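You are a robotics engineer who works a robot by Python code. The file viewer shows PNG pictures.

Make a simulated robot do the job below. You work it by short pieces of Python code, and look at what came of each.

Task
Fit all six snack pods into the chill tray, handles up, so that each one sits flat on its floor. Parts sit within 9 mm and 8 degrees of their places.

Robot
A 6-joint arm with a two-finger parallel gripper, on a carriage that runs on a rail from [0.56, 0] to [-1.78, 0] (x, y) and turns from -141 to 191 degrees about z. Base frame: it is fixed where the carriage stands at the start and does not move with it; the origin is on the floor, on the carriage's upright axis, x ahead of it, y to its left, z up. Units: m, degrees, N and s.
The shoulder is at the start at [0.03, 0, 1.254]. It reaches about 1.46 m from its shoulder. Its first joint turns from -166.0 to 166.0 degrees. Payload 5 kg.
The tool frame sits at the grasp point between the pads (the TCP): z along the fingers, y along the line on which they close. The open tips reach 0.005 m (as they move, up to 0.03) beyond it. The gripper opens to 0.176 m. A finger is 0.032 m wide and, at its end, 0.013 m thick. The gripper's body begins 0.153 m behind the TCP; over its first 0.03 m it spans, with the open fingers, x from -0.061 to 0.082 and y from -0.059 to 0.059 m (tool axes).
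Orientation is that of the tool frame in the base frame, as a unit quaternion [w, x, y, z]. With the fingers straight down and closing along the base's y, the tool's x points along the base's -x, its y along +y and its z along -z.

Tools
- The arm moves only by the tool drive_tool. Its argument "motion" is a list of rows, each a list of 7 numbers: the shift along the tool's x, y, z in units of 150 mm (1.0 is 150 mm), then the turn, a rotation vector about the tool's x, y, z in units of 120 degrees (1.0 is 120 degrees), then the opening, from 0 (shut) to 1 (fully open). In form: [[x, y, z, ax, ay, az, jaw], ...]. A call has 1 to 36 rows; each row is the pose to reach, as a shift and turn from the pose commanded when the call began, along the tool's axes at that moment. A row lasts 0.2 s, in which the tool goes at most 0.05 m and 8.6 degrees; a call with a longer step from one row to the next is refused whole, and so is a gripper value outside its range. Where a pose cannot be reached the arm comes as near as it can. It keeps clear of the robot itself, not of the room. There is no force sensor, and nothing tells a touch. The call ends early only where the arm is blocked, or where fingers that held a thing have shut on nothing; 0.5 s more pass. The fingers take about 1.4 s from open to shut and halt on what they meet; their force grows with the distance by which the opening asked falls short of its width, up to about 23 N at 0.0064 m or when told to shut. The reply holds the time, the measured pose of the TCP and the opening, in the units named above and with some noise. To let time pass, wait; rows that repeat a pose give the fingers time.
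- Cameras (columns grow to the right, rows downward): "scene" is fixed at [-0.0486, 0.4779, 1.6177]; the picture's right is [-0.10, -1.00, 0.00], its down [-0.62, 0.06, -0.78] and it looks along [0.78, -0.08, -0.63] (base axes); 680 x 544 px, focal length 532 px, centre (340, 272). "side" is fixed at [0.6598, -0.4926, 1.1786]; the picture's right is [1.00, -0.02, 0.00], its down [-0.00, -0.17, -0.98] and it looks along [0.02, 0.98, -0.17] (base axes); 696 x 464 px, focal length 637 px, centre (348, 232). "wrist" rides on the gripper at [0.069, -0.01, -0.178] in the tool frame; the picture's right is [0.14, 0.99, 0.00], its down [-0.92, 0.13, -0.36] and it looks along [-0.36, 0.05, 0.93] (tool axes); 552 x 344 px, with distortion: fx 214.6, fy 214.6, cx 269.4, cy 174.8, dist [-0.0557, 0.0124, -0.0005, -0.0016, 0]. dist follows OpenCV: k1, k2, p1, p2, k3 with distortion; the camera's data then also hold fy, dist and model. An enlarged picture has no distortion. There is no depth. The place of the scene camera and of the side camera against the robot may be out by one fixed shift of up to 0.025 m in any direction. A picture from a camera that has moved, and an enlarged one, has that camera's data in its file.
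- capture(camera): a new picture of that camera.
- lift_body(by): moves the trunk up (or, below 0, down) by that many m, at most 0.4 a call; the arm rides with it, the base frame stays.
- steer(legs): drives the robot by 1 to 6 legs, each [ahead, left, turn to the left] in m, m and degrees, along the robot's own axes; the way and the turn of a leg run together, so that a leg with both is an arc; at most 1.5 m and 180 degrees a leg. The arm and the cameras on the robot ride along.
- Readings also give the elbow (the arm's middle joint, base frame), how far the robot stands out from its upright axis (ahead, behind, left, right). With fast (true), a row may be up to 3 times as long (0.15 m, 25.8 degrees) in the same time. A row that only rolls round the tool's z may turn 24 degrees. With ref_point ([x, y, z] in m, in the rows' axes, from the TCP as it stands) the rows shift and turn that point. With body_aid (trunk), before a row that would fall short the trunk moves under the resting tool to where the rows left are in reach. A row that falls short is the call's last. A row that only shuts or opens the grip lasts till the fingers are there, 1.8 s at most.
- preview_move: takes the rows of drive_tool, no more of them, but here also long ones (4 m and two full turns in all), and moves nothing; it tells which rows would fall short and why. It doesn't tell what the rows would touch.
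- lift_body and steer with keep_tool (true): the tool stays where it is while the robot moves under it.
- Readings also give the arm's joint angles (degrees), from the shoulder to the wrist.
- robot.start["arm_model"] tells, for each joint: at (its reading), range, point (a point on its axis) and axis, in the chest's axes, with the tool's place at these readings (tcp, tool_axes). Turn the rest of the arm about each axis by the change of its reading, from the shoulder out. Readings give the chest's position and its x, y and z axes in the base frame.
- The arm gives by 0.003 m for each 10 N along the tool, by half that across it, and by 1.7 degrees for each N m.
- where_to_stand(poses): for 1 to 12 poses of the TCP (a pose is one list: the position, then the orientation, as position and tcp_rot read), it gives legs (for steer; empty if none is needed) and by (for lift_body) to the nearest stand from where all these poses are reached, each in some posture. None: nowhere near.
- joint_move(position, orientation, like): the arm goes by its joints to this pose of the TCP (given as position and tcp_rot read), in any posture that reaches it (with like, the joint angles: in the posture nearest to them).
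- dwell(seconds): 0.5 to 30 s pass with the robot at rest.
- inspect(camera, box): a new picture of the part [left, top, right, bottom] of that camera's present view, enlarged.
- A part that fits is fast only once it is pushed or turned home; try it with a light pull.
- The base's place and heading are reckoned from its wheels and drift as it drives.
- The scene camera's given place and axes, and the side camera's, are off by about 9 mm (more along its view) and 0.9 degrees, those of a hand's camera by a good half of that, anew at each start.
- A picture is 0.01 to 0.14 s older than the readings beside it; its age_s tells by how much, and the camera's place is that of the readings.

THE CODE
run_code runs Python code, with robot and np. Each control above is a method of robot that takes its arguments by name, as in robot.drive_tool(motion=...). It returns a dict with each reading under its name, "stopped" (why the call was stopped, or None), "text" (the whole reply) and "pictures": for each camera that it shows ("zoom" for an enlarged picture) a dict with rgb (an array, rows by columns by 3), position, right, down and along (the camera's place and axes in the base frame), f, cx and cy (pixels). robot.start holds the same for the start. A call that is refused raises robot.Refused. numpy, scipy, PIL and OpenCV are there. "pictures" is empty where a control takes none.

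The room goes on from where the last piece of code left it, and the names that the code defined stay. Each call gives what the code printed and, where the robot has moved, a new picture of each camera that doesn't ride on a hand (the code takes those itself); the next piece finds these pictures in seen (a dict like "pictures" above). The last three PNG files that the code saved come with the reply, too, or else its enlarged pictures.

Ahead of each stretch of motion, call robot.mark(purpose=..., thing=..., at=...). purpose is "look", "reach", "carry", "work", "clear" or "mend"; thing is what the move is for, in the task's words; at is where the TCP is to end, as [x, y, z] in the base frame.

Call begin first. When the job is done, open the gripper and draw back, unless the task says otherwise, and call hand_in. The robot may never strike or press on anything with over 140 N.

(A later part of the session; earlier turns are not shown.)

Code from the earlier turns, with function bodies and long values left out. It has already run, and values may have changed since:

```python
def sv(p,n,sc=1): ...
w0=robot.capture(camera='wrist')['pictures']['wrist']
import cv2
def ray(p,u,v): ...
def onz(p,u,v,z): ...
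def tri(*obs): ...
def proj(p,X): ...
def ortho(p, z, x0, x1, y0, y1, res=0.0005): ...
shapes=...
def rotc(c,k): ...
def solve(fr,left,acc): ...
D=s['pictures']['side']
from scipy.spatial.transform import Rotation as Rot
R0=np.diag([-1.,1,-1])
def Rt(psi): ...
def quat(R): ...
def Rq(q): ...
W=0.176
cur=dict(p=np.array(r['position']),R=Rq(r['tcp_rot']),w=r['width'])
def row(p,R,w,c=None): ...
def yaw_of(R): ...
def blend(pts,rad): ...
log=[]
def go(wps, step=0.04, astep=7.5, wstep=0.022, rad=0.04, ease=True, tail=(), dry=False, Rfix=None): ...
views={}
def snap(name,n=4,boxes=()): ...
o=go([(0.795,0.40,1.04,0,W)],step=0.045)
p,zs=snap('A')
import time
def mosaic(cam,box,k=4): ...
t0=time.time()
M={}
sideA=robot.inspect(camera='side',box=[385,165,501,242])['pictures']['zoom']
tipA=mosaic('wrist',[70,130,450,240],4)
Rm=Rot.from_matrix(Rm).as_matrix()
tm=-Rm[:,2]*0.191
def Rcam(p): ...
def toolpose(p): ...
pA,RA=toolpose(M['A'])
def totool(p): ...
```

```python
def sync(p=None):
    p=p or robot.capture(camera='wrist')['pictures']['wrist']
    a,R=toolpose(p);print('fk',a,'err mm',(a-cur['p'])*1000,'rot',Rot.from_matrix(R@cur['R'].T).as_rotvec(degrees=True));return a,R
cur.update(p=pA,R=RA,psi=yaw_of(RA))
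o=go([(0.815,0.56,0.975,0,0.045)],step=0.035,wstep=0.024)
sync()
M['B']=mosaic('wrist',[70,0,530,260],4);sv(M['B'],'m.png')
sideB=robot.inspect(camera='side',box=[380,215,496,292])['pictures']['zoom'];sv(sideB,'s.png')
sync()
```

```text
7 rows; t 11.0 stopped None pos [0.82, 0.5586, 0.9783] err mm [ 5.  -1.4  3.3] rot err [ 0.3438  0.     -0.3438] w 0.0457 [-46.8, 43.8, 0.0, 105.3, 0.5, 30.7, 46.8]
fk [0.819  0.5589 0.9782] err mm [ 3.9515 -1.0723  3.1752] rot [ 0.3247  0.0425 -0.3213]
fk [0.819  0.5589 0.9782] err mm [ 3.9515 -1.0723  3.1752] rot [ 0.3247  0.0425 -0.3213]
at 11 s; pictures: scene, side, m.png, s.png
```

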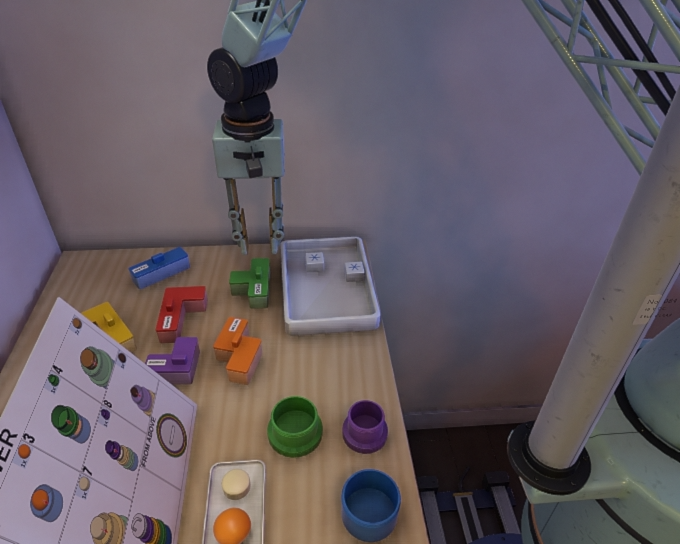

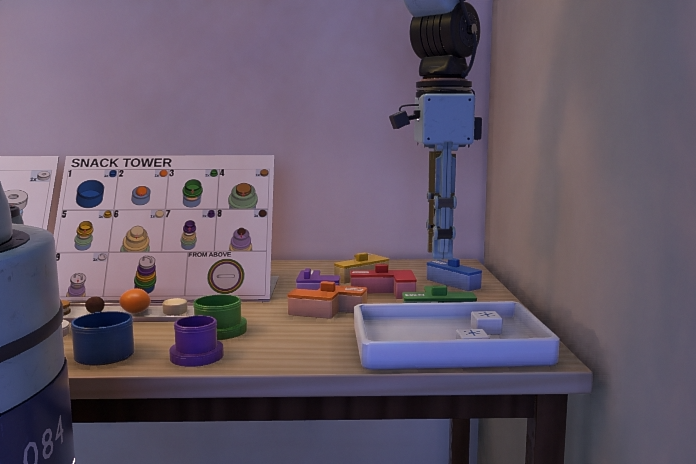

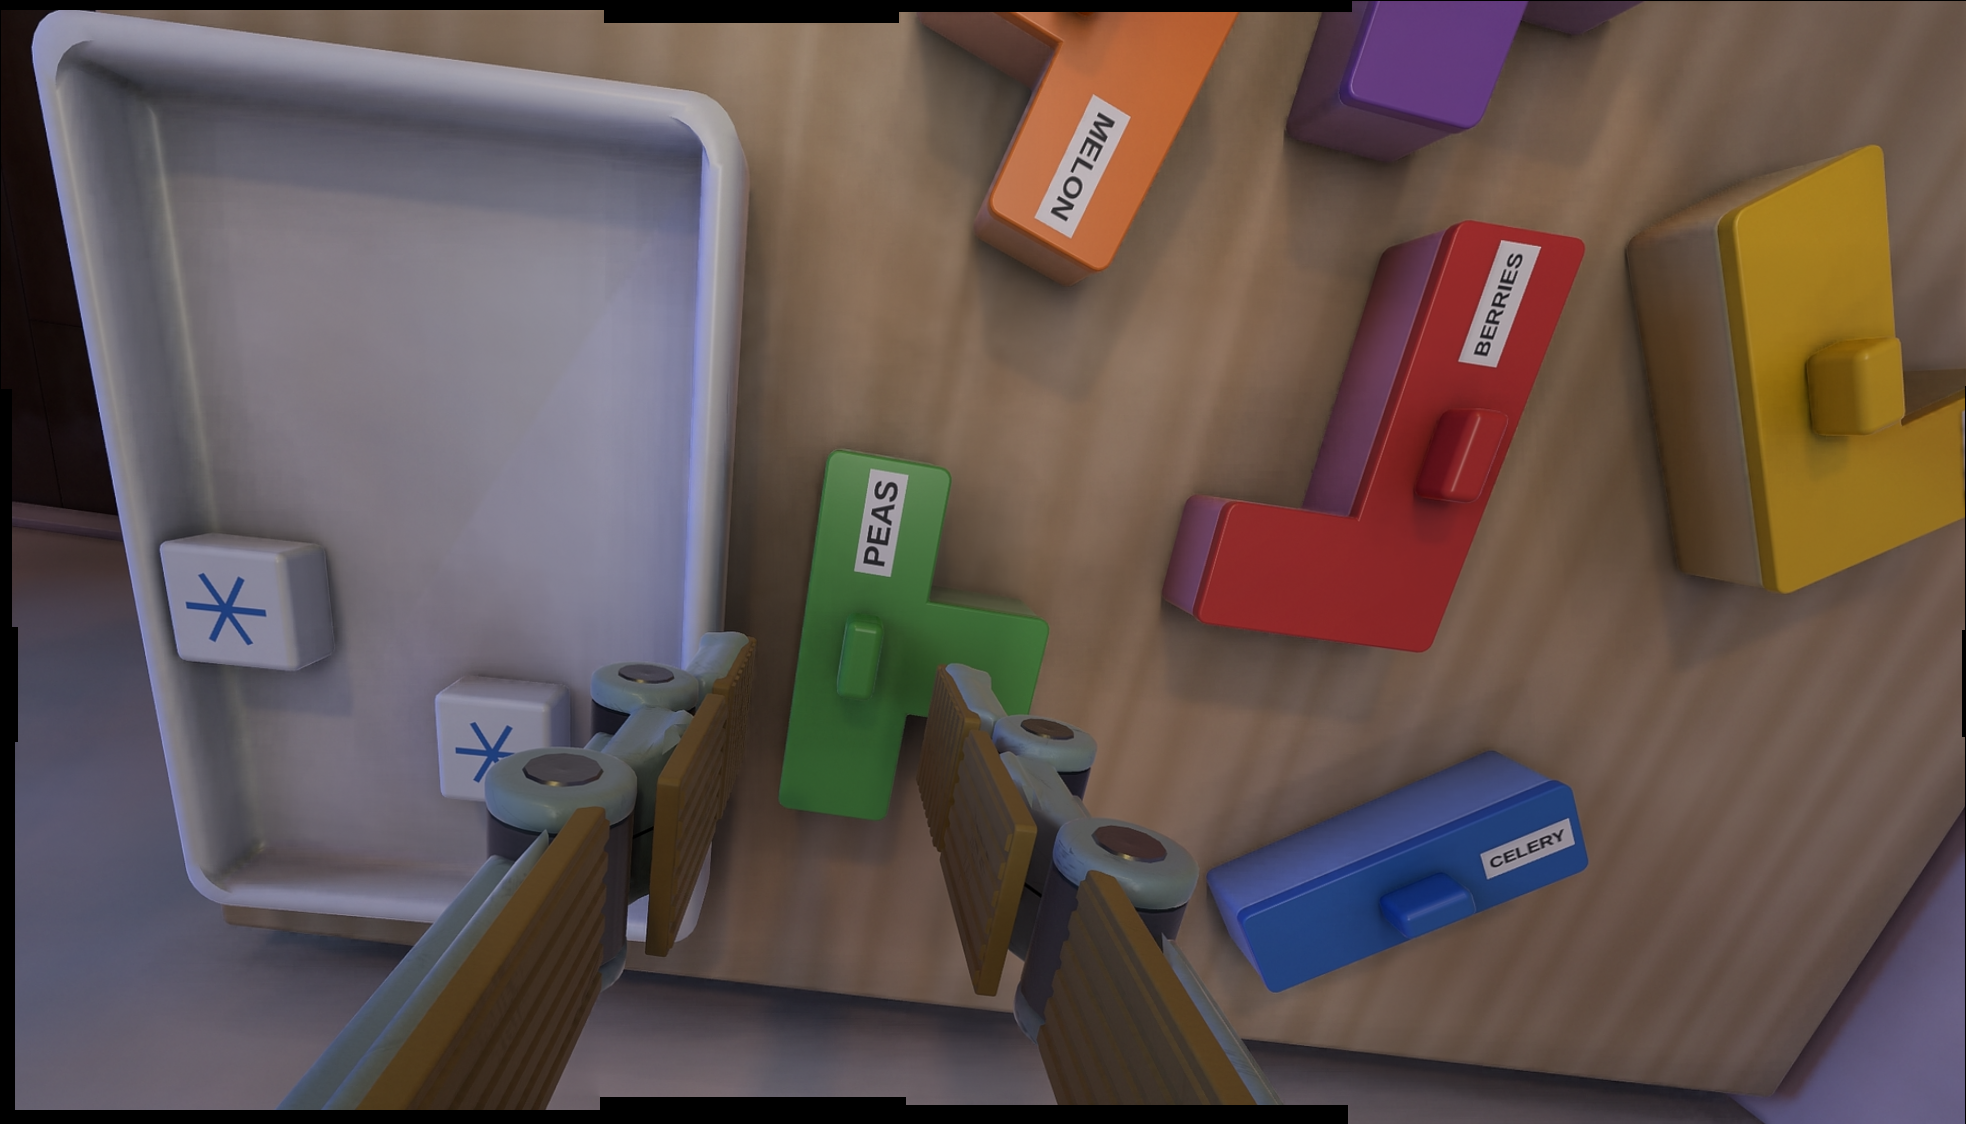

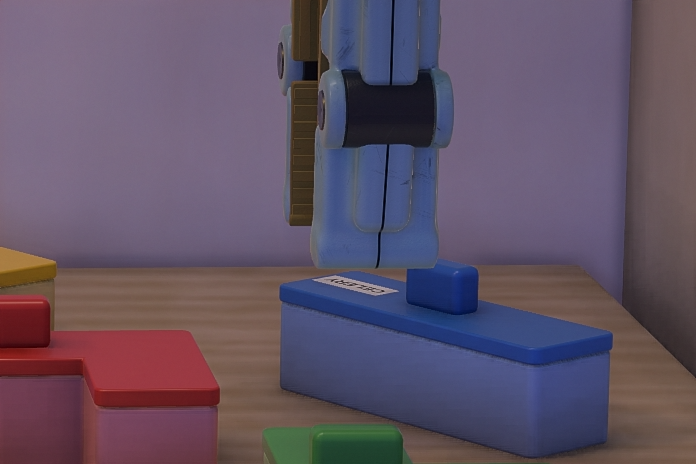

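```python
from scipy.optimize import least_squares
from scipy.ndimage import map_coordinates,gaussian_filter1d
def samp(img,uv):
    return np.stack([map_coordinates(img[...,c],[uv[...,1],uv[...,0]],order=1,output=float,mode='nearest') for c in range(3)],-1)
def edge_pts(img,a,b,rng=4,n=15,trim=.12):
    a=np.array(a,float);b=np.array(b,float);d=(b-a)/np.linalg.norm(b-a);nn=np.array([d[1],-d[0]])
    ts=np.linspace(trim,1-trim,n);ss=np.arange(-rng-2,rng+2.01,.25)
    uv=a+ts[:,None,None]*(b-a)+ss[None,:,None]*nn
    v=(samp(img,uv)+samp(img,uv+d)+samp(img,uv-d))/3
    g=np.linalg.norm(gaussian_filter1d(v,2.5,axis=1,order=1),axis=2);g[:,:8]=0;g[:,-8:]=0
    i=g.argmax(1);return uv[np.arange(n),i],g.max(1)
def fitline(P):
    vx,vy,x,y=cv2.fitLine(P.astype(np.float32),cv2.DIST_HUBER,0.3,.01,.01).ravel();return np.cross([x,y,1],[x+vx*100,y+vy*100,1.])
def quad(p,c,rng=2):
    c=np.array(c,float)
    for _ in range(2):
        L=[fitline(edge_pts(p['rgb'],c[i],c[(i+1)%4],rng)[0]) for i in range(4)]
        c=np.array([(lambda h:h[:2]/h[2])(np.cross(L[i-1],L[i])) for i in range(4)]);rng=1
    return c
def star(p,u,v,r=7):
    im=p['rgb'].astype(float)
    for _ in range(6):
        g=np.mgrid[-r:r+.1:.5,-r:r+.1:.5];uv=np.stack([u+g[1],v+g[0]],-1);c=samp(p['rgb'],uv)[...,0]
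        w=(np.percentile(c,90)-c).clip(0)**2*(g[0]**2+g[1]**2<=r*r)
        u,v=(uv*w[...,None]).sum((0,1))/w.sum()
    return np.array([u,v])
obs={'A':{},'B':{}}
raw={'A':dict(orange=[(929,318),(956,333),(896,420),(871,405)],green=[(709,590),(740,594),(714,672),(685,668)],red=[(1233,424),(1265,428),(1220,517),(1191,513)],blue=[(1164,899),(1241,870),(1244,891),(1169,919)],purple=[(1367,126),(1452,150),(1427,191),(1343,168)]),
'B':dict(orange=[(1094,95),(1131,116),(1070,238),(1035,218)],green=[(871,469),(908,474),(890,577),(854,572)],red=[(1502,240),(1541,246),(1496,367),(1458,362)],blue=[(1480,853),(1569,818),(1575,843),(1487,879)])}
for v in raw:
    for n,c in raw[v].items(): obs[v][n]=quad(M[v],c)
st={'A':[star(M['A'],182,691),star(M['A'],370,806)],'B':[star(M['B'],226,609),star(M['B'],491,753,6)]}
print(st)
for n in obs['B']:
    for a,b in zip(obs['A'][n],obs['B'][n]):
        X,e=tri((M['A'],*a),(M['B'],*b));print(n,X,round(e[0]*1000,2))
for a,b in zip(st['A'],st['B']): print(tri((M['A'],*a),(M['B'],*b)))
def corr(p,he,d=np.zeros(6)):
    a,R=toolpose(p);R=Rot.from_rotvec(d[3:]).as_matrix()@R;a=a+d[:3]
    Rc=R@Rot.from_rotvec(he[3:]).as_matrix()@Rm
    q=dict(p);q.update(position=a+R@(tm+he[:3]),right=Rc[:,0],down=Rc[:,1],along=Rc[:,2]);return q
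def res(x):
    he=np.r_[0,0,0,x[:3]];z=x[3];A_=corr(M['A'],he,x[4:10]);B_=corr(M['B'],he,x[10:16]);e=[]
    for n in obs['B']:
        for a,b in zip(obs['A'][n],obs['B'][n]): e+=list((onz(A_,*a,z)-onz(B_,*b,z))[:2]/1e-4)
    for a,b in zip(st['A'],st['B']): e+=list((onz(A_,*a,x[16])-onz(B_,*b,x[16]))[:2]/2e-4)
    return np.r_[e,x[4:16]/np.tile([5e-4]*3+[1e-3]*3,2)]
f=least_squares(res,np.r_[0,0,0,.875,np.zeros(12),.875]);print(np.degrees(f.x[:3]),f.x[3],f.x[4:16]*1000,f.x[16],f.fun)
```

```text
{'A': [array([181.2155, 691.6237]), array([369.0351, 806.5945])], 'B': [array([226.1353, 609.344 ]), array([492.1039, 753.7474])]}
orange [0.6612 0.6055 0.877 ] 0.28
orange [0.6649 0.6168 0.8773] 0.29
orange [0.6954 0.6071 0.8776] 0.23
orange [0.6917 0.5957 0.8774] 0.21
green [0.7645 0.5596 0.8773] 0.05
green [0.7648 0.5715 0.8777] 0.04
green [0.7966 0.5706 0.878 ] 0.02
green [0.7963 0.5586 0.8779] 0.0
red [0.6794 0.7282 0.8783] 0.43
red [0.6795 0.7399 0.8787] 0.53
red [0.7114 0.7393 0.8794] 0.43
red [0.7113 0.7275 0.8791] 0.38
blue [0.8662 0.7957 0.883 ] 0.07
blue [0.8478 0.82   0.8842] 0.01
blue [0.8573 0.8265 0.8845] 0.05
blue [0.8757 0.8019 0.8836] 0.13
(array([0.8352, 0.3583, 0.8789]), [np.float64(7.927868625601009e-05), np.float64(7.927868625595722e-05)])
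(array([0.8748, 0.4431, 0.8795]), [np.float64(0.00015291186023457223), np.float64(0.00015291186023453737)])
[0.0886 0.1717 0.0554] 0.8757318234140402 [-0.0162 -0.0708 -0.2362 -1.0253 -0.1655 -0.6423  0.0162  0.0708  0.2362  1.0227  0.1475  0.6454] 0.8780109254084931 [ 0.0498 -0.4155  0.3267  0.3147  0.3274  0.4724  0.6414  0.3177  0.0324 -1.1754  0.5494 -0.0016 -0.3472  0.09    0.1216  0.5597  0.0275 -1.0301
 -1.2135  0.944  -0.4834  0.363   0.0301 -0.3057 -0.3698 -0.6747  0.2555 -0.2456  0.0939 -0.0523  0.3208  0.8527 -0.6627 -0.0366 -0.0496  0.0667
 -0.0323 -0.1415 -0.4725 -1.0253 -0.1655 -0.6423  0.0323  0.1415  0.4725  1.0227  0.1475  0.6454]
at 11 s; pictures: none, as the robot has not moved
```

```python
he=np.r_[0,0,0,f.x[:3]];dl={'A':f.x[4:10],'B':f.x[10:16]}
def intool(p,he):
    Rc=Rot.from_rotvec(he[3:]).as_matrix()@Rm
    q=dict(p);q.update(position=tm+he[:3],right=Rc[:,0],down=Rc[:,1],along=Rc[:,2]);return q
for uv in[(430,64),(433,202),(1217,175),(1175,298)]: print(onz(intool(tipA,he),*uv,0.005))
for z in(.02,.025,.03): print(z,[onz(intool(M['B'],he),*uv,z) for uv in[(756,637),(941,667),(917,778)]])
# side camera: tip height against TCP
def ony(p,u,v,y):
    o,d=ray(p,u,v);return o+d*(y-o[1])/d[1]
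pB,RB=toolpose(M['B'])
print('side far tip',ony(sideA,226,290,pA[1]+.088)-pA,ony(sideB,291,226,pB[1]+.023)-pB)
print('side near tip',ony(sideA,420,404,pA[1]-.098)-pA,ony(sideB,379,268,pB[1]-.033)-pB)
CA=corr(M['A'],he,dl['A']);CB=corr(M['B'],he,dl['B'])
def grid(im,x1,y1,res,stepm=.01):
    im=im.copy();H,Wd=im.shape[:2]
    for x in np.arange(np.floor(x1/stepm)*stepm,x1-H*res,-stepm):
        v=int(round((x1-x)/res));cv2.line(im,(0,v),(8,v),(255,255,0),1);cv2.putText(im,'%d'%round(x*1000),(10,v+4),0,.35,(255,255,0))
    for y in np.arange(np.floor(y1/stepm)*stepm,y1-Wd*res,-stepm):
        u=int(round((y1-y)/res));cv2.line(im,(u,0),(u,8),(255,255,0),1);cv2.putText(im,'%d'%round(y*1000),(u-10,20),0,.35,(255,255,0))
    return im
sv(grid(ortho(CA,.8757,.66,.96,.31,.53,.00025),.96,.53,.00025),'a.png')
sv(grid(ortho(CB,.8757,.66,.96,.31,.65,.00025),.96,.65,.00025),'b.png')
SD=mosaic('side',[280,240,570,380],6);sv(SD,'sd.png')
```

```text
[ 0.0157 -0.09    0.005 ]
[-0.0168 -0.0903  0.005 ]
[0.0143 0.0862 0.005 ]
[-0.0175  0.0855  0.005 ]
0.02 [array([ 0.018 , -0.0244,  0.02  ]), array([0.0168, 0.02  , 0.02  ]), array([-0.0124,  0.0191,  0.02  ])]
0.025 [array([ 0.0167, -0.0247,  0.025 ]), array([0.0154, 0.0208, 0.025 ]), array([-0.0144,  0.0199,  0.025 ])]
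0.03 [array([ 0.0154, -0.0251,  0.03  ]), array([0.0141, 0.0215, 0.03  ]), array([-0.0165,  0.0206,  0.03  ])]
side far tip [ 0.0008  0.088  -0.0027] [-0.0001  0.023  -0.0264]
side near tip [ 0.0169 -0.098   0.0002] [ 0.016  -0.033  -0.0264]
at 11 s; pictures: a.png, b.png, sd.png
```

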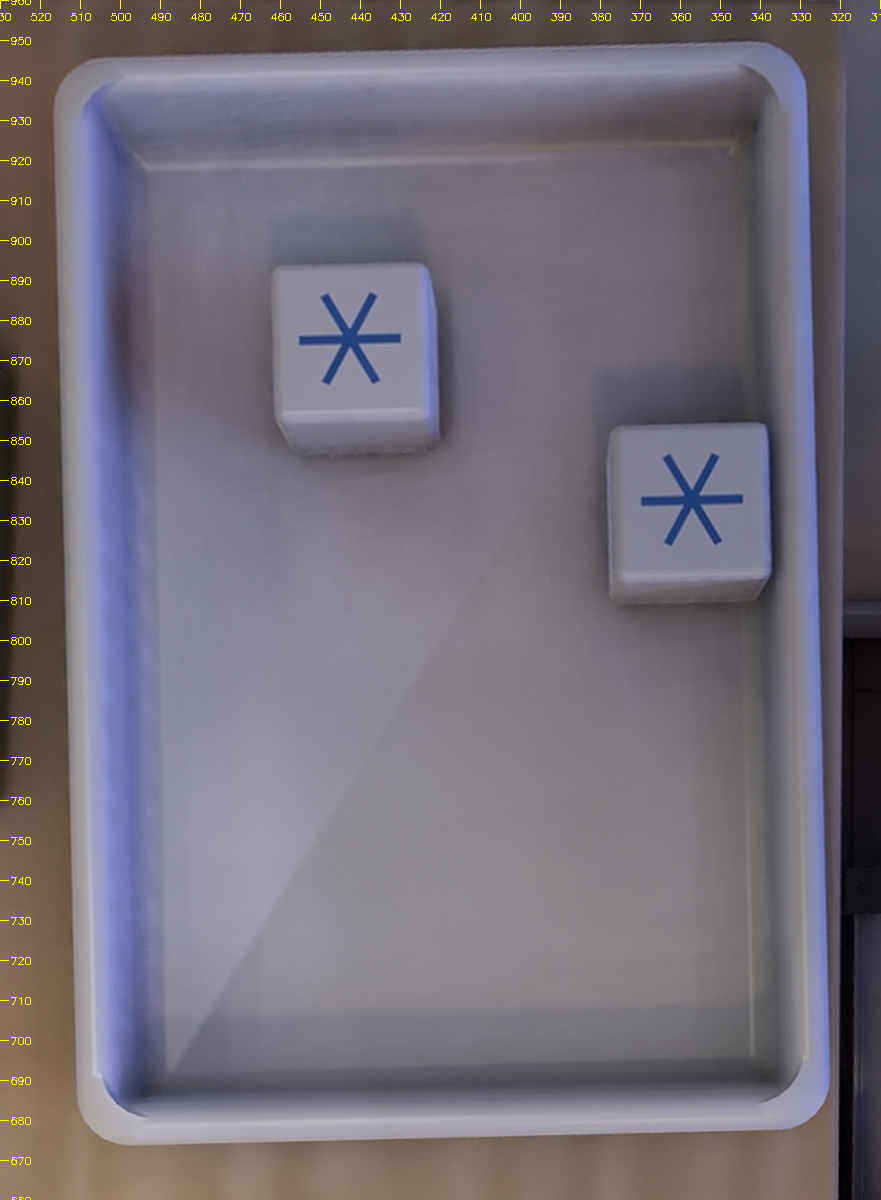

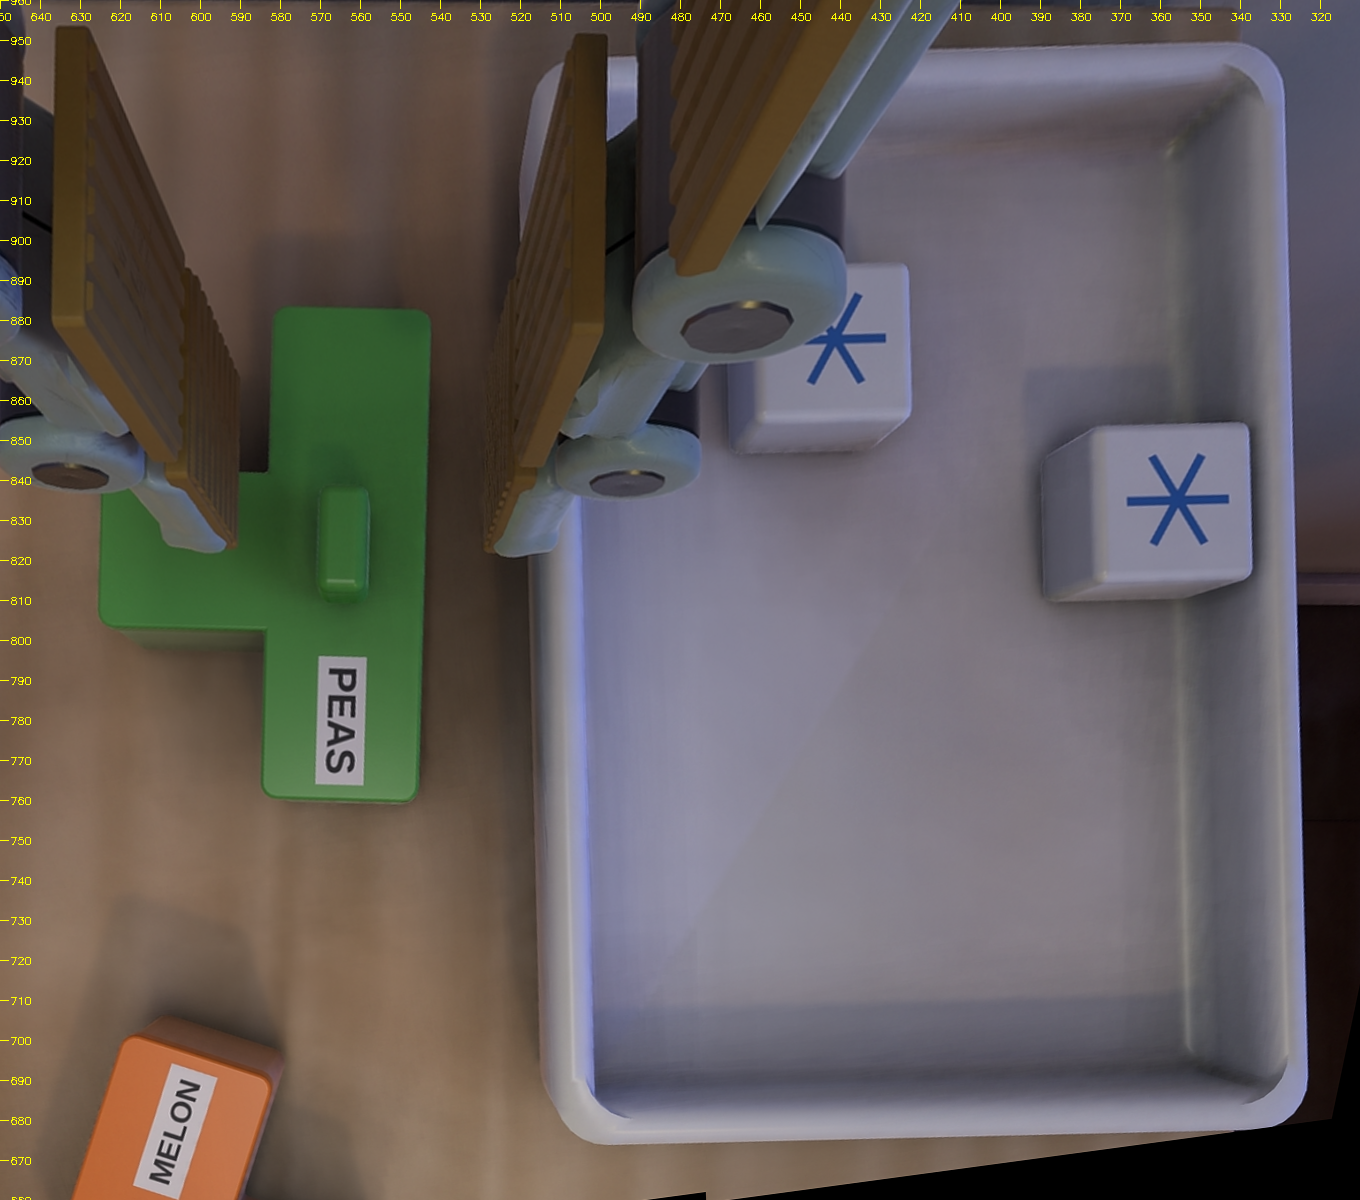

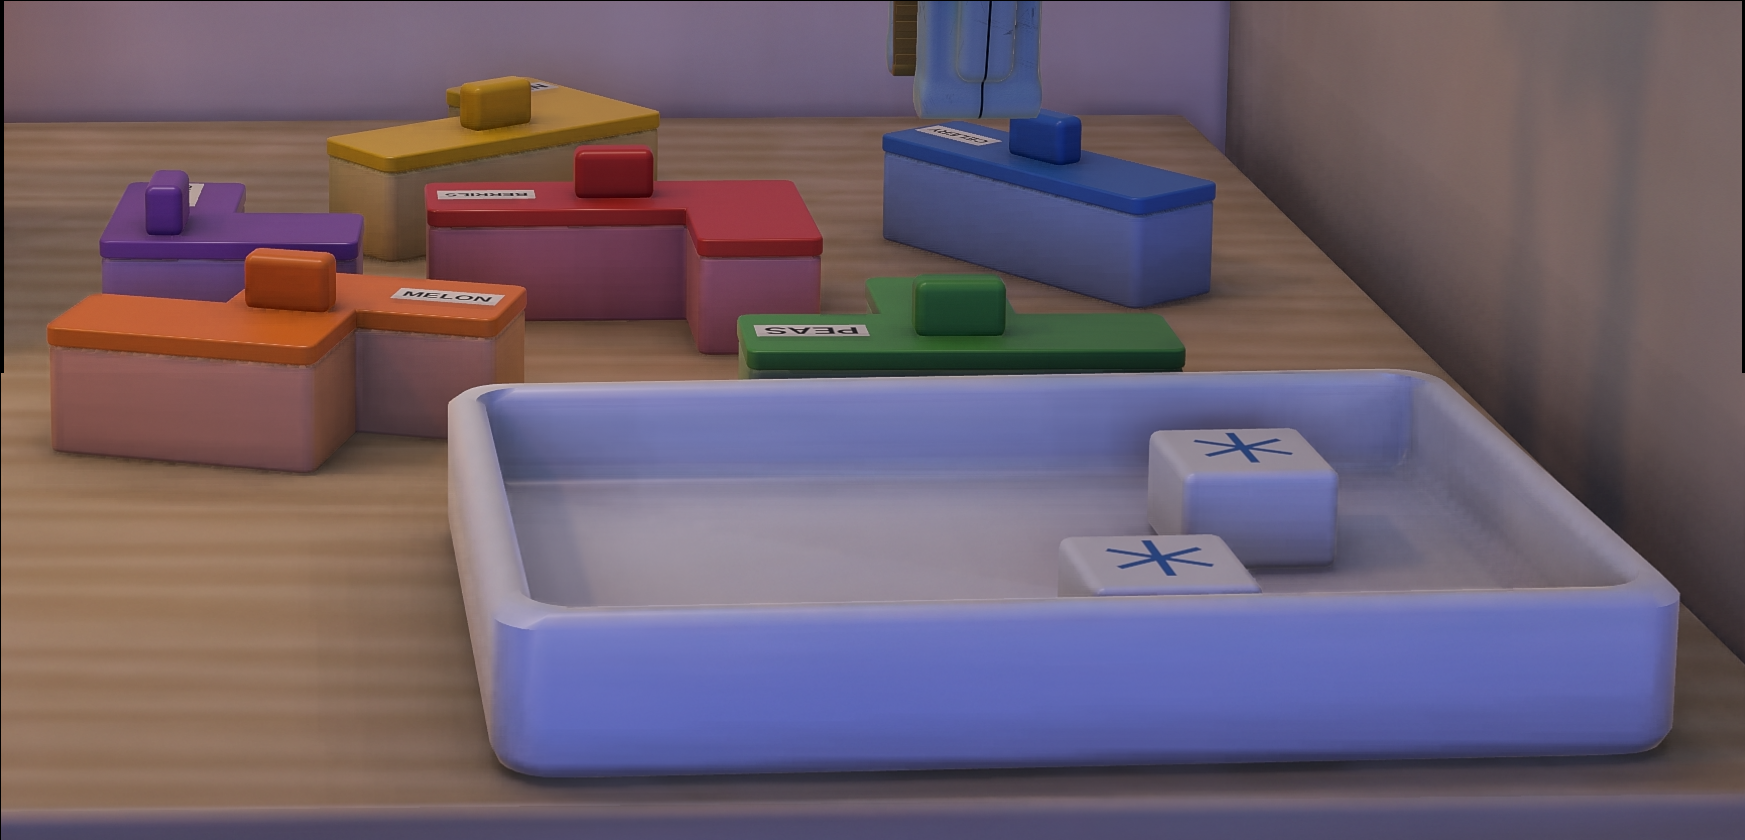

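```python
he[:3]=[.001,.002,0]
CA=corr(M['A'],he,dl['A']);CB=corr(M['B'],he,dl['B'])
PIT=.042;ZL=.8757
def outline(cells,ins=.0014):
    cs=set(cells);E={}
    for x,y in cs:
        c=[(x-.5,y-.5),(x+.5,y-.5),(x+.5,y+.5),(x-.5,y+.5)]
        for k,(dx,dy) in enumerate([(0,-1),(1,0),(0,1),(-1,0)]):
            if (x+dx,y+dy) not in cs: E[c[k]]=c[(k+1)%4]
    p=min(E);L=[p]
    while E[L[-1]]!=p: L.append(E[L[-1]])
    L=np.array(L);out=[]
    for i in range(len(L)):
        a=L[i]-L[i-1];b=L[(i+1)%len(L)]-L[i]
        if abs(a@b)<.5: out.append(L[i]*PIT+ins*np.array([-a[1]-b[1],a[0]+b[0]]))
    return np.array(out)
def R2(a): a=np.radians(a);return np.array([[np.cos(a),-np.sin(a)],[np.sin(a),np.cos(a)]])
def T(q,P):
    # q = x,y,z(lid top),yaw,rx,ry
    P=np.atleast_2d(P)
    if P.shape[1]==2: P=np.c_[P,np.zeros(len(P))]
    return (Rot.from_rotvec([q[4],q[5],0],degrees=True)*Rot.from_euler('z',q[3],degrees=True)).apply(P)+q[:3]
lab={'green':((0,0),0),'red':((0,1),0),'orange':((2,1),0),'blue':((0,0),0),'purple':((0,1),90),'yellow':((2,1),90)}
def labc(n): return np.array([[-.016,-.006],[.016,-.006],[.016,.006],[-.016,.006]])@R2(lab[n][1]).T+np.array(lab[n][0])*PIT
def segs(n,q,cam):
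    O=outline(shapes[n]);S_=[]
    for i in range(len(O)):
        a,b=O[i],O[(i+1)%len(O)];d=(b-a)/np.linalg.norm(b-a);nn=np.array([d[1],-d[0]])
        v=cam['position']-T(q,(a+b)/2)[0];vn=v[:2]@(R2(q[3])@nn);th=np.arctan2(abs(vn),v[2]);rr=.001
        o=-rr+rr*np.cos(th);z=(-rr+rr*np.sin(th)) if vn<0 else (-.0055+rr-rr*np.sin(th))
        S_.append((np.r_[a+d*.005+nn*o,z],np.r_[b-d*.005+nn*o,z],1. if vn<0 else .5))
    L=labc(n)
    for i in range(4): a,b=L[i],L[(i+1)%4];S_.append((np.r_[a+(b-a)*.1,0],np.r_[b-(b-a)*.1,0],-1))
    return S_
def fitpod(n,q,cams,free=(0,1,3),rngs=(7,4,2),draw=None,prior=None,quiet=False):
    q=np.array(q,float);free=list(free);q0=q.copy()
    for rng in rngs:
        D_=[]
        for c in cams:
            H,Wd=c['rgb'].shape[:2]
            for a,b,w in segs(n,q,c):
                if w<0 and rng>2: continue
                uv=proj(c,T(q,[a,b]));k=max(3,int(np.linalg.norm(uv[1]-uv[0])/6))
                P,g=edge_pts(c['rgb'],uv[0],uv[1],rng,k,0)
                ok=(g>.8)&(P[:,0]>25)&(P[:,1]>25)&(P[:,0]<Wd-25)&(P[:,1]<H-25)
                if 'mask' in c: ok&=~c['mask'][P[:,1].clip(0,H-1).astype(int),P[:,0].clip(0,Wd-1).astype(int)]
                if ok.any(): D_.append((c,a,b,abs(w),P[ok]))
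        def rs(x):
            qq=q.copy();qq[free]=x;e=[]
            for c,a,b,w,P in D_:
                uv=proj(c,T(qq,[a,b]));d=uv[1]-uv[0];d/=np.linalg.norm(d);e.append(w*((P-uv[0])@[d[1],-d[0]]))
            if prior is not None: e.append((qq-q0)/np.array(prior))
            return np.concatenate(e)
        f_=least_squares(rs,q[free],loss='cauchy',f_scale=max(.4,rng/5),x_scale=np.array([1e-3]*3+[1]*3)[free]);q[free]=f_.x
    if not quiet: print(n,q,'n',len(f_.fun),'med',np.median(abs(f_.fun)).round(2))
    if draw is not None:
        for a,b,w in segs(n,q,cams[0]):
            uv=proj(cams[0],T(q,[a,b]));cv2.line(draw,tuple((uv[0]*16).astype(int)),tuple((uv[1]*16).astype(int)),(0,255,255),1,cv2.LINE_AA,4)
    return q
pose={}
for n,y0 in dict(green=-1,red=-1,orange=-17.7,blue=-53,purple=-3).items():
    v,C=('B',CB) if n in obs['B'] else ('A',CA)
    c=np.mean([onz(C,*a,ZL) for a in obs[v][n]],0)
    pose[n]=np.r_[c[:2]-R2(y0)@np.array(lab[n][0])*PIT,ZL,y0,0,0]
a=onz(CB,1730,212,ZL);b=onz(CB,1781,597,ZL);y0=np.degrees(np.arctan2(*(b-a)[1::-1]))
pose['yellow']=np.r_[a[:2]+R2(y0)@[.0196,.0196],ZL,y0,0,0]
im=CB['rgb'].copy()
for n in pose:
    pose[n]=fitpod(n,pose[n],[CB,CA],draw=im)
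fitpod('green',pose['green'],[CB],free=range(6))
sv(im,'m.png')
s1=tri((CA,*st['A'][0]),(CB,*st['B'][0]))[0];s2=tri((CA,*st['A'][1]),(CB,*st['B'][1]))[0]
print(s1,s2,np.linalg.norm(s2-s1)/5**.5,np.degrees(np.arctan2(*(s2-s1)[1::-1])-np.arctan2(2,1)))
# tray outer edges
for nm,a,b in[('far',(.9448,.50),(.9483,.345)),('near',(.673,.495),(.6765,.34)),('right',(.93,.3305),(.70,.325)),('left',(.925,.5185),(.695,.513))]:
    uv=proj(CA,[[*a,ZL],[*b,ZL]]);P,g=edge_pts(CA['rgb'],uv[0],uv[1],3,40,0)
    X=np.array([onz(CA,*u,ZL) for u in P]);vx,vy,x,y=cv2.fitLine((X[:,:2]*1000).astype(np.float32),cv2.DIST_HUBER,.1,.01,.001).ravel()
    print(nm,x,y,(np.degrees(np.arctan2(vy,vx))+45)%90-45)
```

```text
green [ 0.779   0.5668  0.8757 -1.7127  0.      0.    ] n 330 med 0.47
red [ 0.6932  0.6955  0.8757 -0.234   0.      0.    ] n 424 med 0.28
orange [  0.5822   0.5944   0.8757 -17.8103   0.       0.    ] n 306 med 0.27
blue [  0.8631   0.8202   0.8757 -55.1041   0.       0.    ] n 266 med 0.34
purple [ 0.5899  0.6995  0.8757 -4.0923  0.      0.    ] n 215 med 0.36
yellow [ 0.6674  0.8216  0.8757 34.6312  0.      0.    ] n 206 med 0.23
green [ 0.7794  0.5665  0.8741 -1.5008  3.1132 -0.5821] n 185 med 0.23
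[0.8335 0.3593 0.878 ] [0.8734 0.4443 0.878 ] 0.041977646199690195 1.4055862950091214
far 946.7446 421.96304 1.4264526
near 674.7709 417.07297 1.3836365
right 825.79443 327.80478 1.3566475
left 799.04895 515.5805 1.368309
at 11 s; pictures: m.png
```

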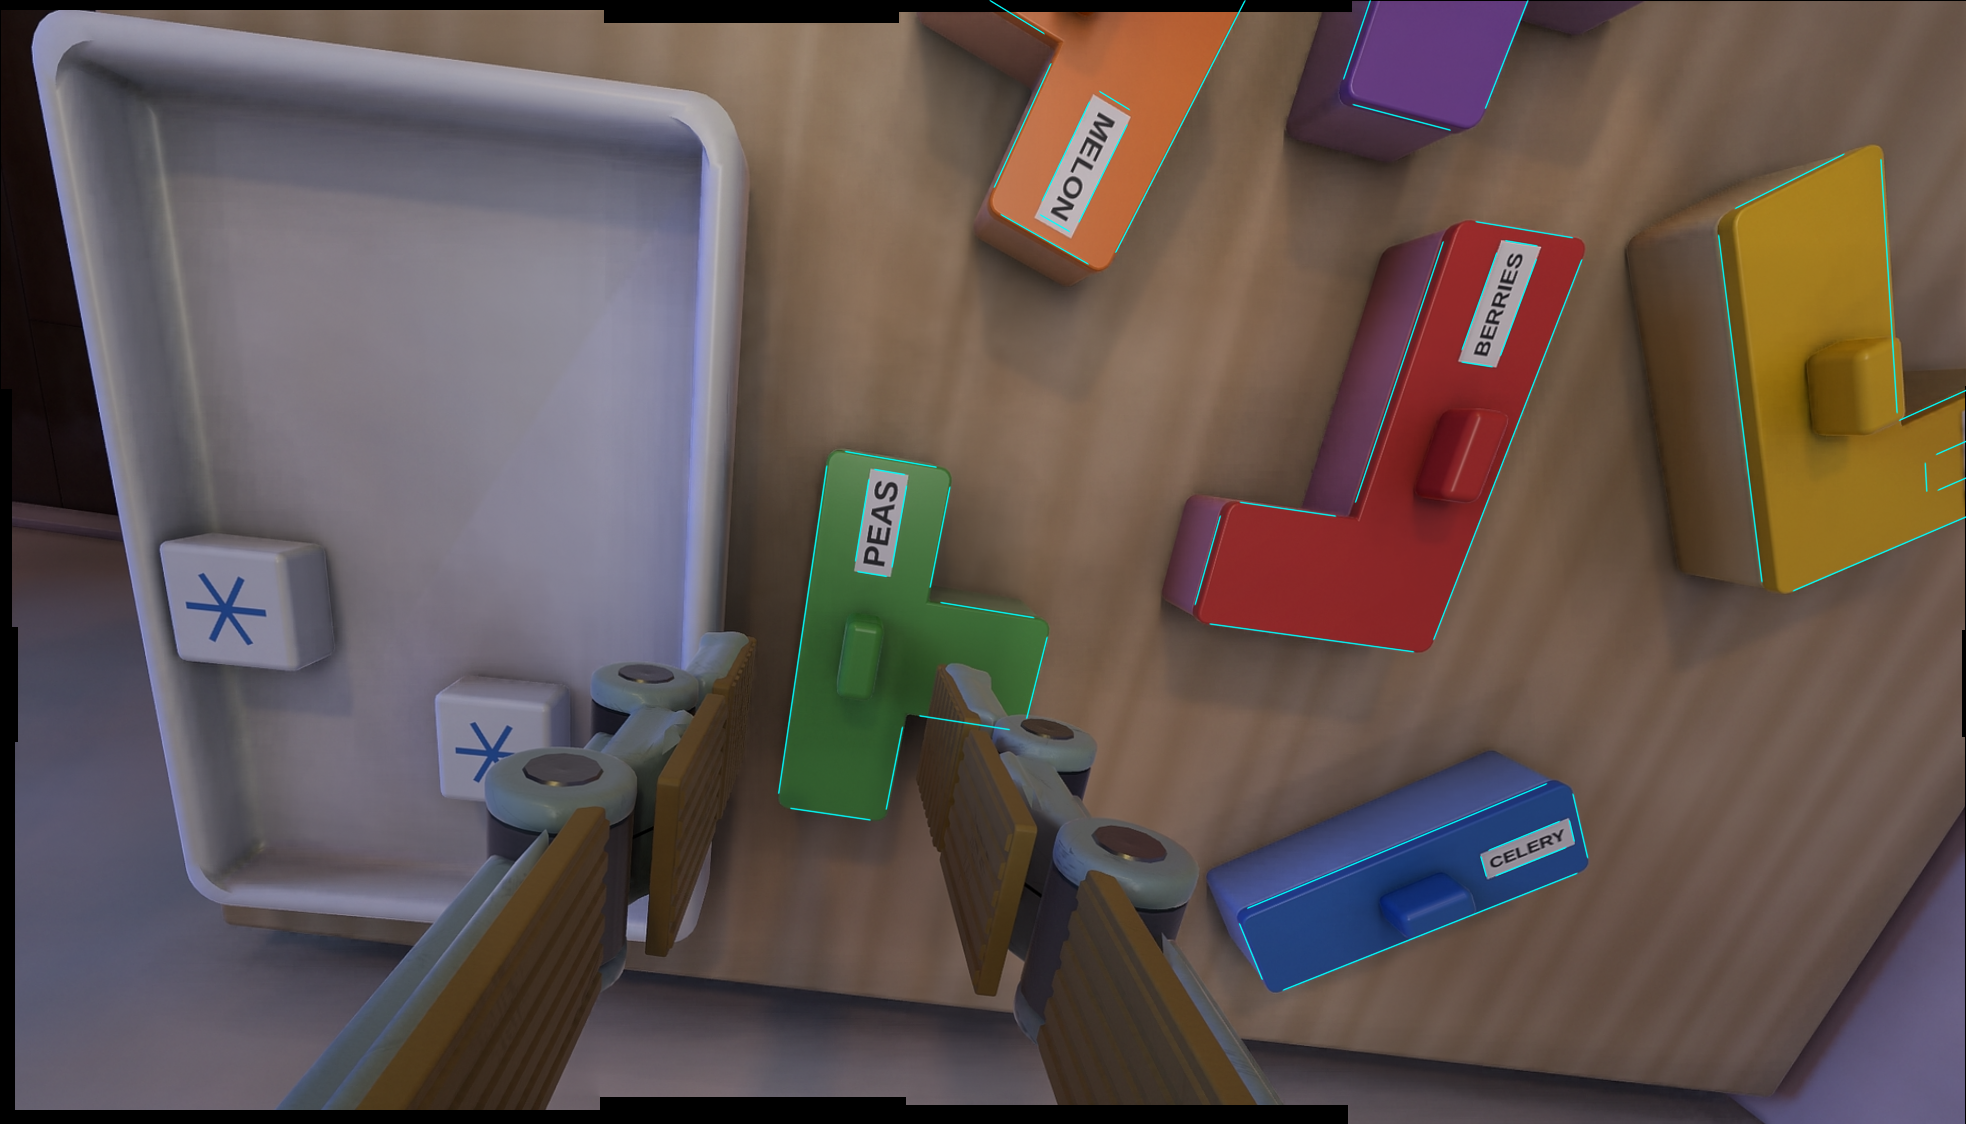

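```python
tray=np.array([.8108,.4217,1.39])
def cellxy(i,j): return tray[:2]+R2(tray[2])@(np.array([i-2.5,j-1.5])*PIT)
LC={}
for n in obs['A']:
    v,C=('B',CB) if n in obs['B'] else ('A',CA)
    c=np.mean([onz(C,*a,ZL) for a in obs[v][n]],0);LC[n]=c
    l=R2(-pose[n][3])@(c-pose[n][:3])[:2]/PIT;print(n,l)
    if n in('orange','purple'): lab[n]=(tuple(l),lab[n][1])
lab['yellow']=((2,1),0)
X=np.array([LC['green'],LC['red'],LC['orange'],LC['blue'],s1,s2]);U=np.array([(812,330.5),(486,195),(447.5,297),(957,135.5),(1160,558),(1243,447.5)])
def adj(p,x):
    Rc=Rot.from_rotvec(x[3:]).as_matrix()@Rcam(p);q=dict(p);q.update(position=p['position']+x[:3],right=Rc[:,0],down=Rc[:,1],along=Rc[:,2]);return q
g=least_squares(lambda x:np.r_[(proj(adj(SD,x),X)-U).ravel(),x/np.array([.02]*3+[.02]*3)],np.zeros(6));sx=g.x;print(sx,g.fun)
CS=adj(SD,sx)
print('green handle top',ony(CS,960,277,.5715),'bottom',ony(CS,960,336,.5597),'ends',ony(CS,914,310,.57),ony(CS,1006,310,.561))
print('red lid edge',ony(CS,560,211,.7177),'lid bottom',ony(CS,560,225,.7177),'base',ony(CS,560,320,.7195))
print('ice base',ony(CS,1260,566,.4255),'top',ony(CS,1260,475,.425))
print('tray base',ony(CS,1100,765,.331),'rim',ony(CS,1100,597,.331),'floor line',ony(CS,800,477,.506))
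print('tip near',ony(CS,981,118,pB[1]-.030),'far',ony(CS,900,76,pB[1]+.023),pB)
```

```text
orange [2.0307 1.0003]
green [-0.0002  0.0012]
red [0.0006 1.0008]
blue [-0.0008  0.0023]
purple [0.0014 1.0014]
[-0.0218  0.0031 -0.009   0.0037  0.0032 -0.0072] [-0.3562  0.4717 -0.031  -0.2396  0.1572 -0.0301  0.1986  0.0173  0.1258  0.0506 -0.0896 -0.2716 -1.0907  0.1569 -0.451   0.1867  0.1614 -0.359 ]
green handle top [0.822  0.5715 0.89  ] bottom [0.8204 0.5597 0.8758] ends [0.8087 0.57   0.8807] [0.8336 0.561  0.8829]
red lid edge [0.7166 0.7177 0.8748] lid bottom [0.7166 0.7177 0.8701] base [0.7168 0.7195 0.8378]
ice base [0.874  0.4255 0.8528] top [0.8731 0.425  0.8768]
tray base [0.8147 0.331  0.8388] rim [0.8136 0.331  0.8787] floor line [0.7683 0.506  0.8517]
tip near [0.8195 0.5289 0.9459] far [0.8053 0.5819 0.9468] [0.819  0.5589 0.9782]
at 11 s; pictures: none, as the robot has not moved
```

```python
hnd={'green':(1,0),'red':(1,1),'yellow':(1,0),'blue':(1,0),'orange':(1,.5),'purple':(0,0)}
def hxy(n,q=None): q=pose[n] if q is None else q;return T(q,np.array(hnd[n])*PIT)[0]
cur['p']=cur['p']+np.array([.0032,-.0004,.0036]);cur['R']=Rot.from_rotvec([.36,0,-.27],degrees=True).as_matrix()@cur['R'];cur['psi']=yaw_of(cur['R'])
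h=hxy('green');print(h)
robot.mark(purpose='reach',thing='green snack pod (peas)',at=[h[0],h[1],.9105])
o=go([(h[0],h[1],.9105,-1.6,.032)],step=.022)
sync()
def sidezoom(X,k=6,n='s.png',sc=1.5):
    u,v=proj(adj(D,sx),X)[0];w,h_=696/k,464/k
    z=robot.inspect(camera='side',box=[int(u-w/2),int(v-h_/2),int(u+w/2),int(v+h_/2)])['pictures']['zoom'];sv(z,n,sc);return adj(z,sx)
zs=sidezoom(h+[0,0,.01])
M['C']=mosaic('wrist',[170,70,400,250],4);sv(M['C'],'m.png')
fitpod('green',pose['green'],[corr(M['C'],he)]);
```

```text
[0.8209 0.5656 0.8757]
5 rows; t 12.6 stopped None pos [0.8223, 0.5665, 0.9129] err mm [1.356  0.9245 2.4   ] rot err [ 0.802  -0.0112  0.1104] w 0.0368 [-46.9, 48.8, 0.0, 104.9, 1.1, 25.6, 47.6]
fk [0.8213 0.5677 0.9123] err mm [0.3684 2.1685 1.8491] rot [ 0.8809 -0.1165  0.1025]
green [ 0.7789  0.5682  0.8757 -3.0767  0.      0.    ] n 65 med 0.75
at 13 s; pictures: scene, side, s.png, m.png
```

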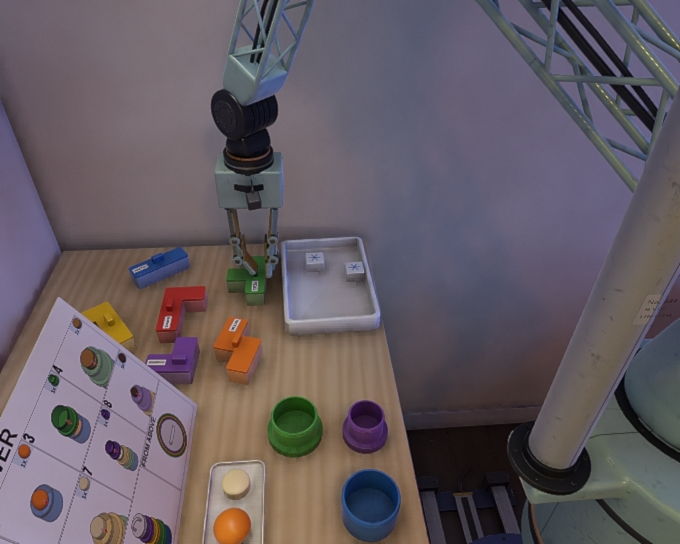

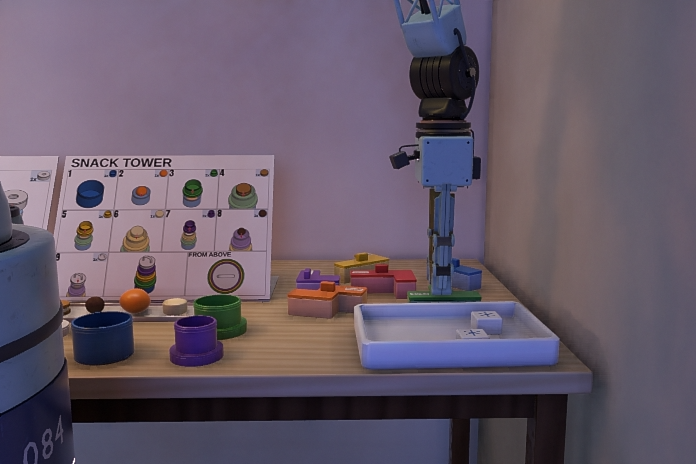

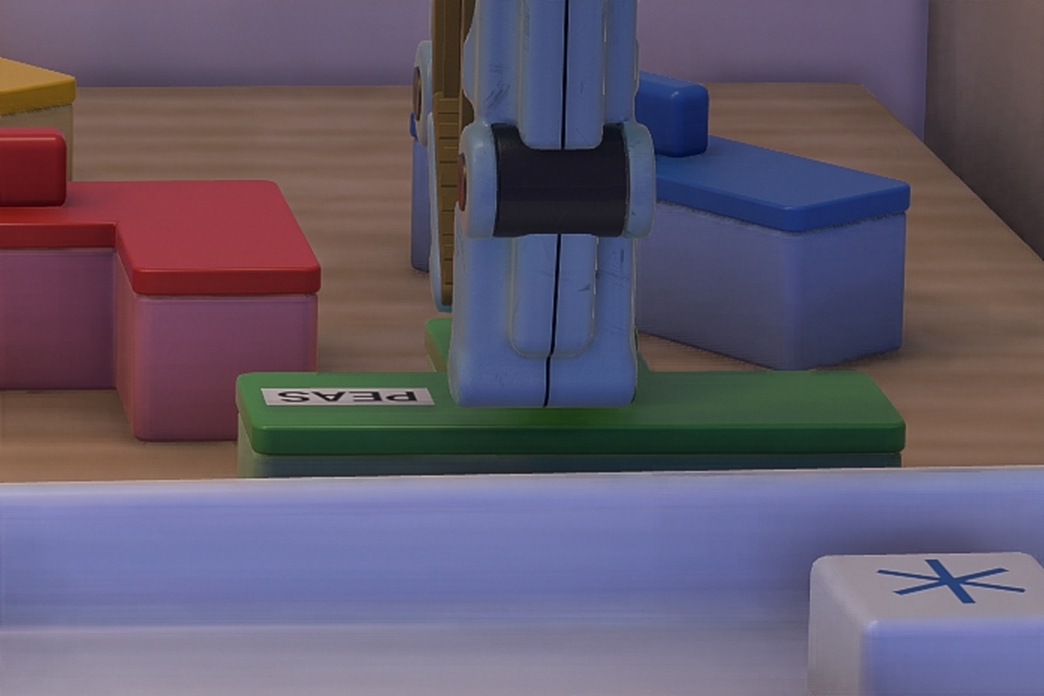

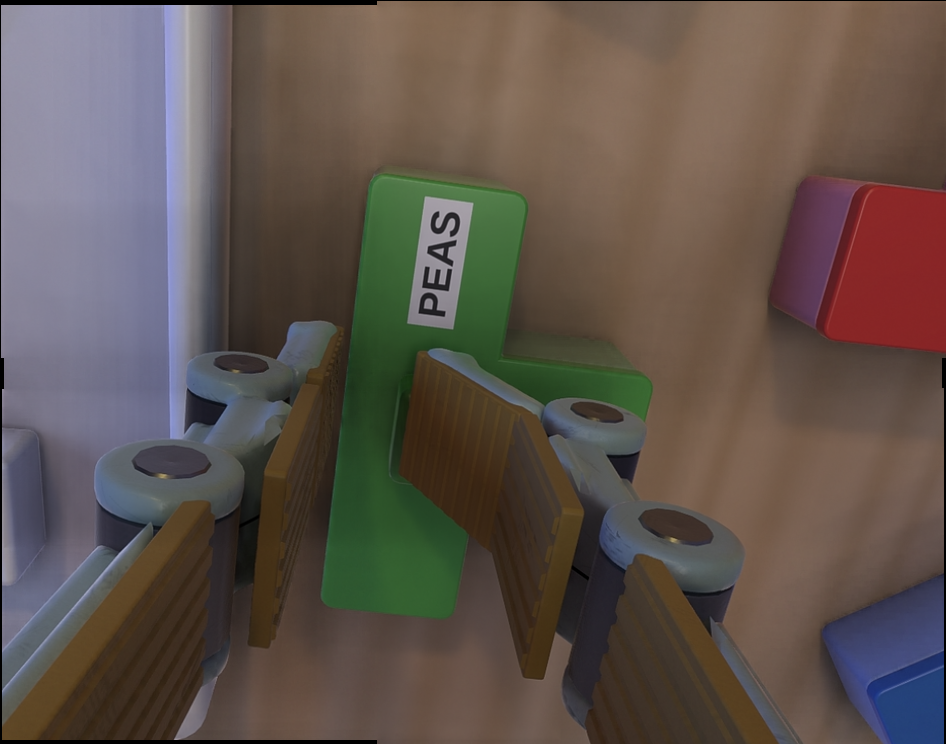

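```python
zz=robot.inspect(camera='scene',box=[198,220,311,310])['pictures']['zoom'];sv(zz,'s.png',1.5)
CC=corr(M['C'],he)
c=quad(M['C'],[(425,197),(473,203),(453,329),(408,324)]);X=np.array([onz(CC,*a,ZL) for a in c]);print(X,X.mean(0))
q=pose['green'].copy();q[:2]=X.mean(0)[:2]
im=CC['rgb'].copy();q=fitpod('green',q,[CC],draw=im,rngs=(10,7,4,2));fitpod('green',q,[CC],free=range(6));sv(im,'m.png')
print(o['text']);print(log[-2]['text']);print(log[-3]['text'])
for uv in[(344,327),(417,352),(399,478)]: print(onz(intool(M['C'],he),*uv,.03),onz(intool(M['C'],he),*uv,.022))
```

```text
[[0.7721 0.5693 0.8757]
 [0.7724 0.5812 0.8757]
 [0.8041 0.5803 0.8757]
 [0.8039 0.5684 0.8757]] [0.7881 0.5748 0.8757]
green [ 0.7873  0.5748  0.8757 -1.5671  0.      0.    ] n 221 med 0.36
green [ 0.7889  0.5746  0.8767 -1.505   0.2003  1.8943] n 219 med 0.21
t: 12.6
position: [0.8223, 0.5665, 0.9129]
tcp_rot: [0.0, 0.013, 1.0, 0.007]
width: 0.0368
joint angles: [-46.9, 48.8, 0.0, 104.9, 1.1, 25.6, 47.6]
elbow: [0.6516, 0.3818, 1.6464]
joints allow a turn about the tool's z of: [120.0, -220.0]
trunk travel left (down, up): [-0.221, 0.129]
robot x, y, heading: [0.2674, 0.0007, 0.1]
stands out: [0.624, 2.28, 0.632, 0.247]
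chest position: [0.2691, 0.0004, 1.253]
chest axes: [[1.0, 0.003, 0.0003], [-0.003, 1.0, 0.0], [-0.0003, 0.0, 1.0]]
t: 11.0
position: [0.82, 0.5586, 0.9783]
tcp_rot: [0.0, 0.003, 1.0, 0.003]
width: 0.0457
joint angles: [-46.8, 43.8, 0.0, 105.3, 0.5, 30.7, 46.8]
elbow: [0.6296, 0.3524, 1.6892]
joints allow a turn about the tool's z of: [120.0, -220.0]
trunk travel left (down, up): [-0.221, 0.129]
robot x, y, heading: [0.2674, 0.0007, 0.1]
stands out: [0.623, 2.28, 0.628, 0.247]
chest position: [0.2693, 0.0003, 1.2531]
chest axes: [[1.0, 0.003, 0.0001], [-0.003, 1.0, 0.0001], [-0.0001, -0.0001, 1.0]]
t: 9.1
position: [0.7943, 0.3994, 1.0367]
tcp_rot: [-0.001, -0.001, 1.0, -0.005]
width: 0.1757
joint angles: [-38.8, 33.1, 0.0, 120.9, -0.7, 26.4, 39.5]
elbow: [0.606, 0.2469, 1.7751]
joints allow a turn about the tool's z of: [130.0, -210.0]
trunk travel left (down, up): [-0.221, 0.129]
robot x, y, heading: [0.2674, 0.0007, 0.1]
stands out: [0.599, 2.28, 0.518, 0.247]
chest position: [0.2693, 0.0003, 1.2531]
chest axes: [[1.0, 0.003, 0.0001], [-0.003, 1.0, 0.0001], [-0.0001, -0.0001, 1.0]]
[ 0.016  -0.0158  0.03  ] [ 0.0181 -0.0155  0.022 ]
[0.0122 0.003  0.03  ] [0.0144 0.0026 0.022 ]
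[-0.0227  0.0032  0.03  ] [-0.0191  0.0028  0.022 ]
at 13 s; pictures: s.png, m.png
```

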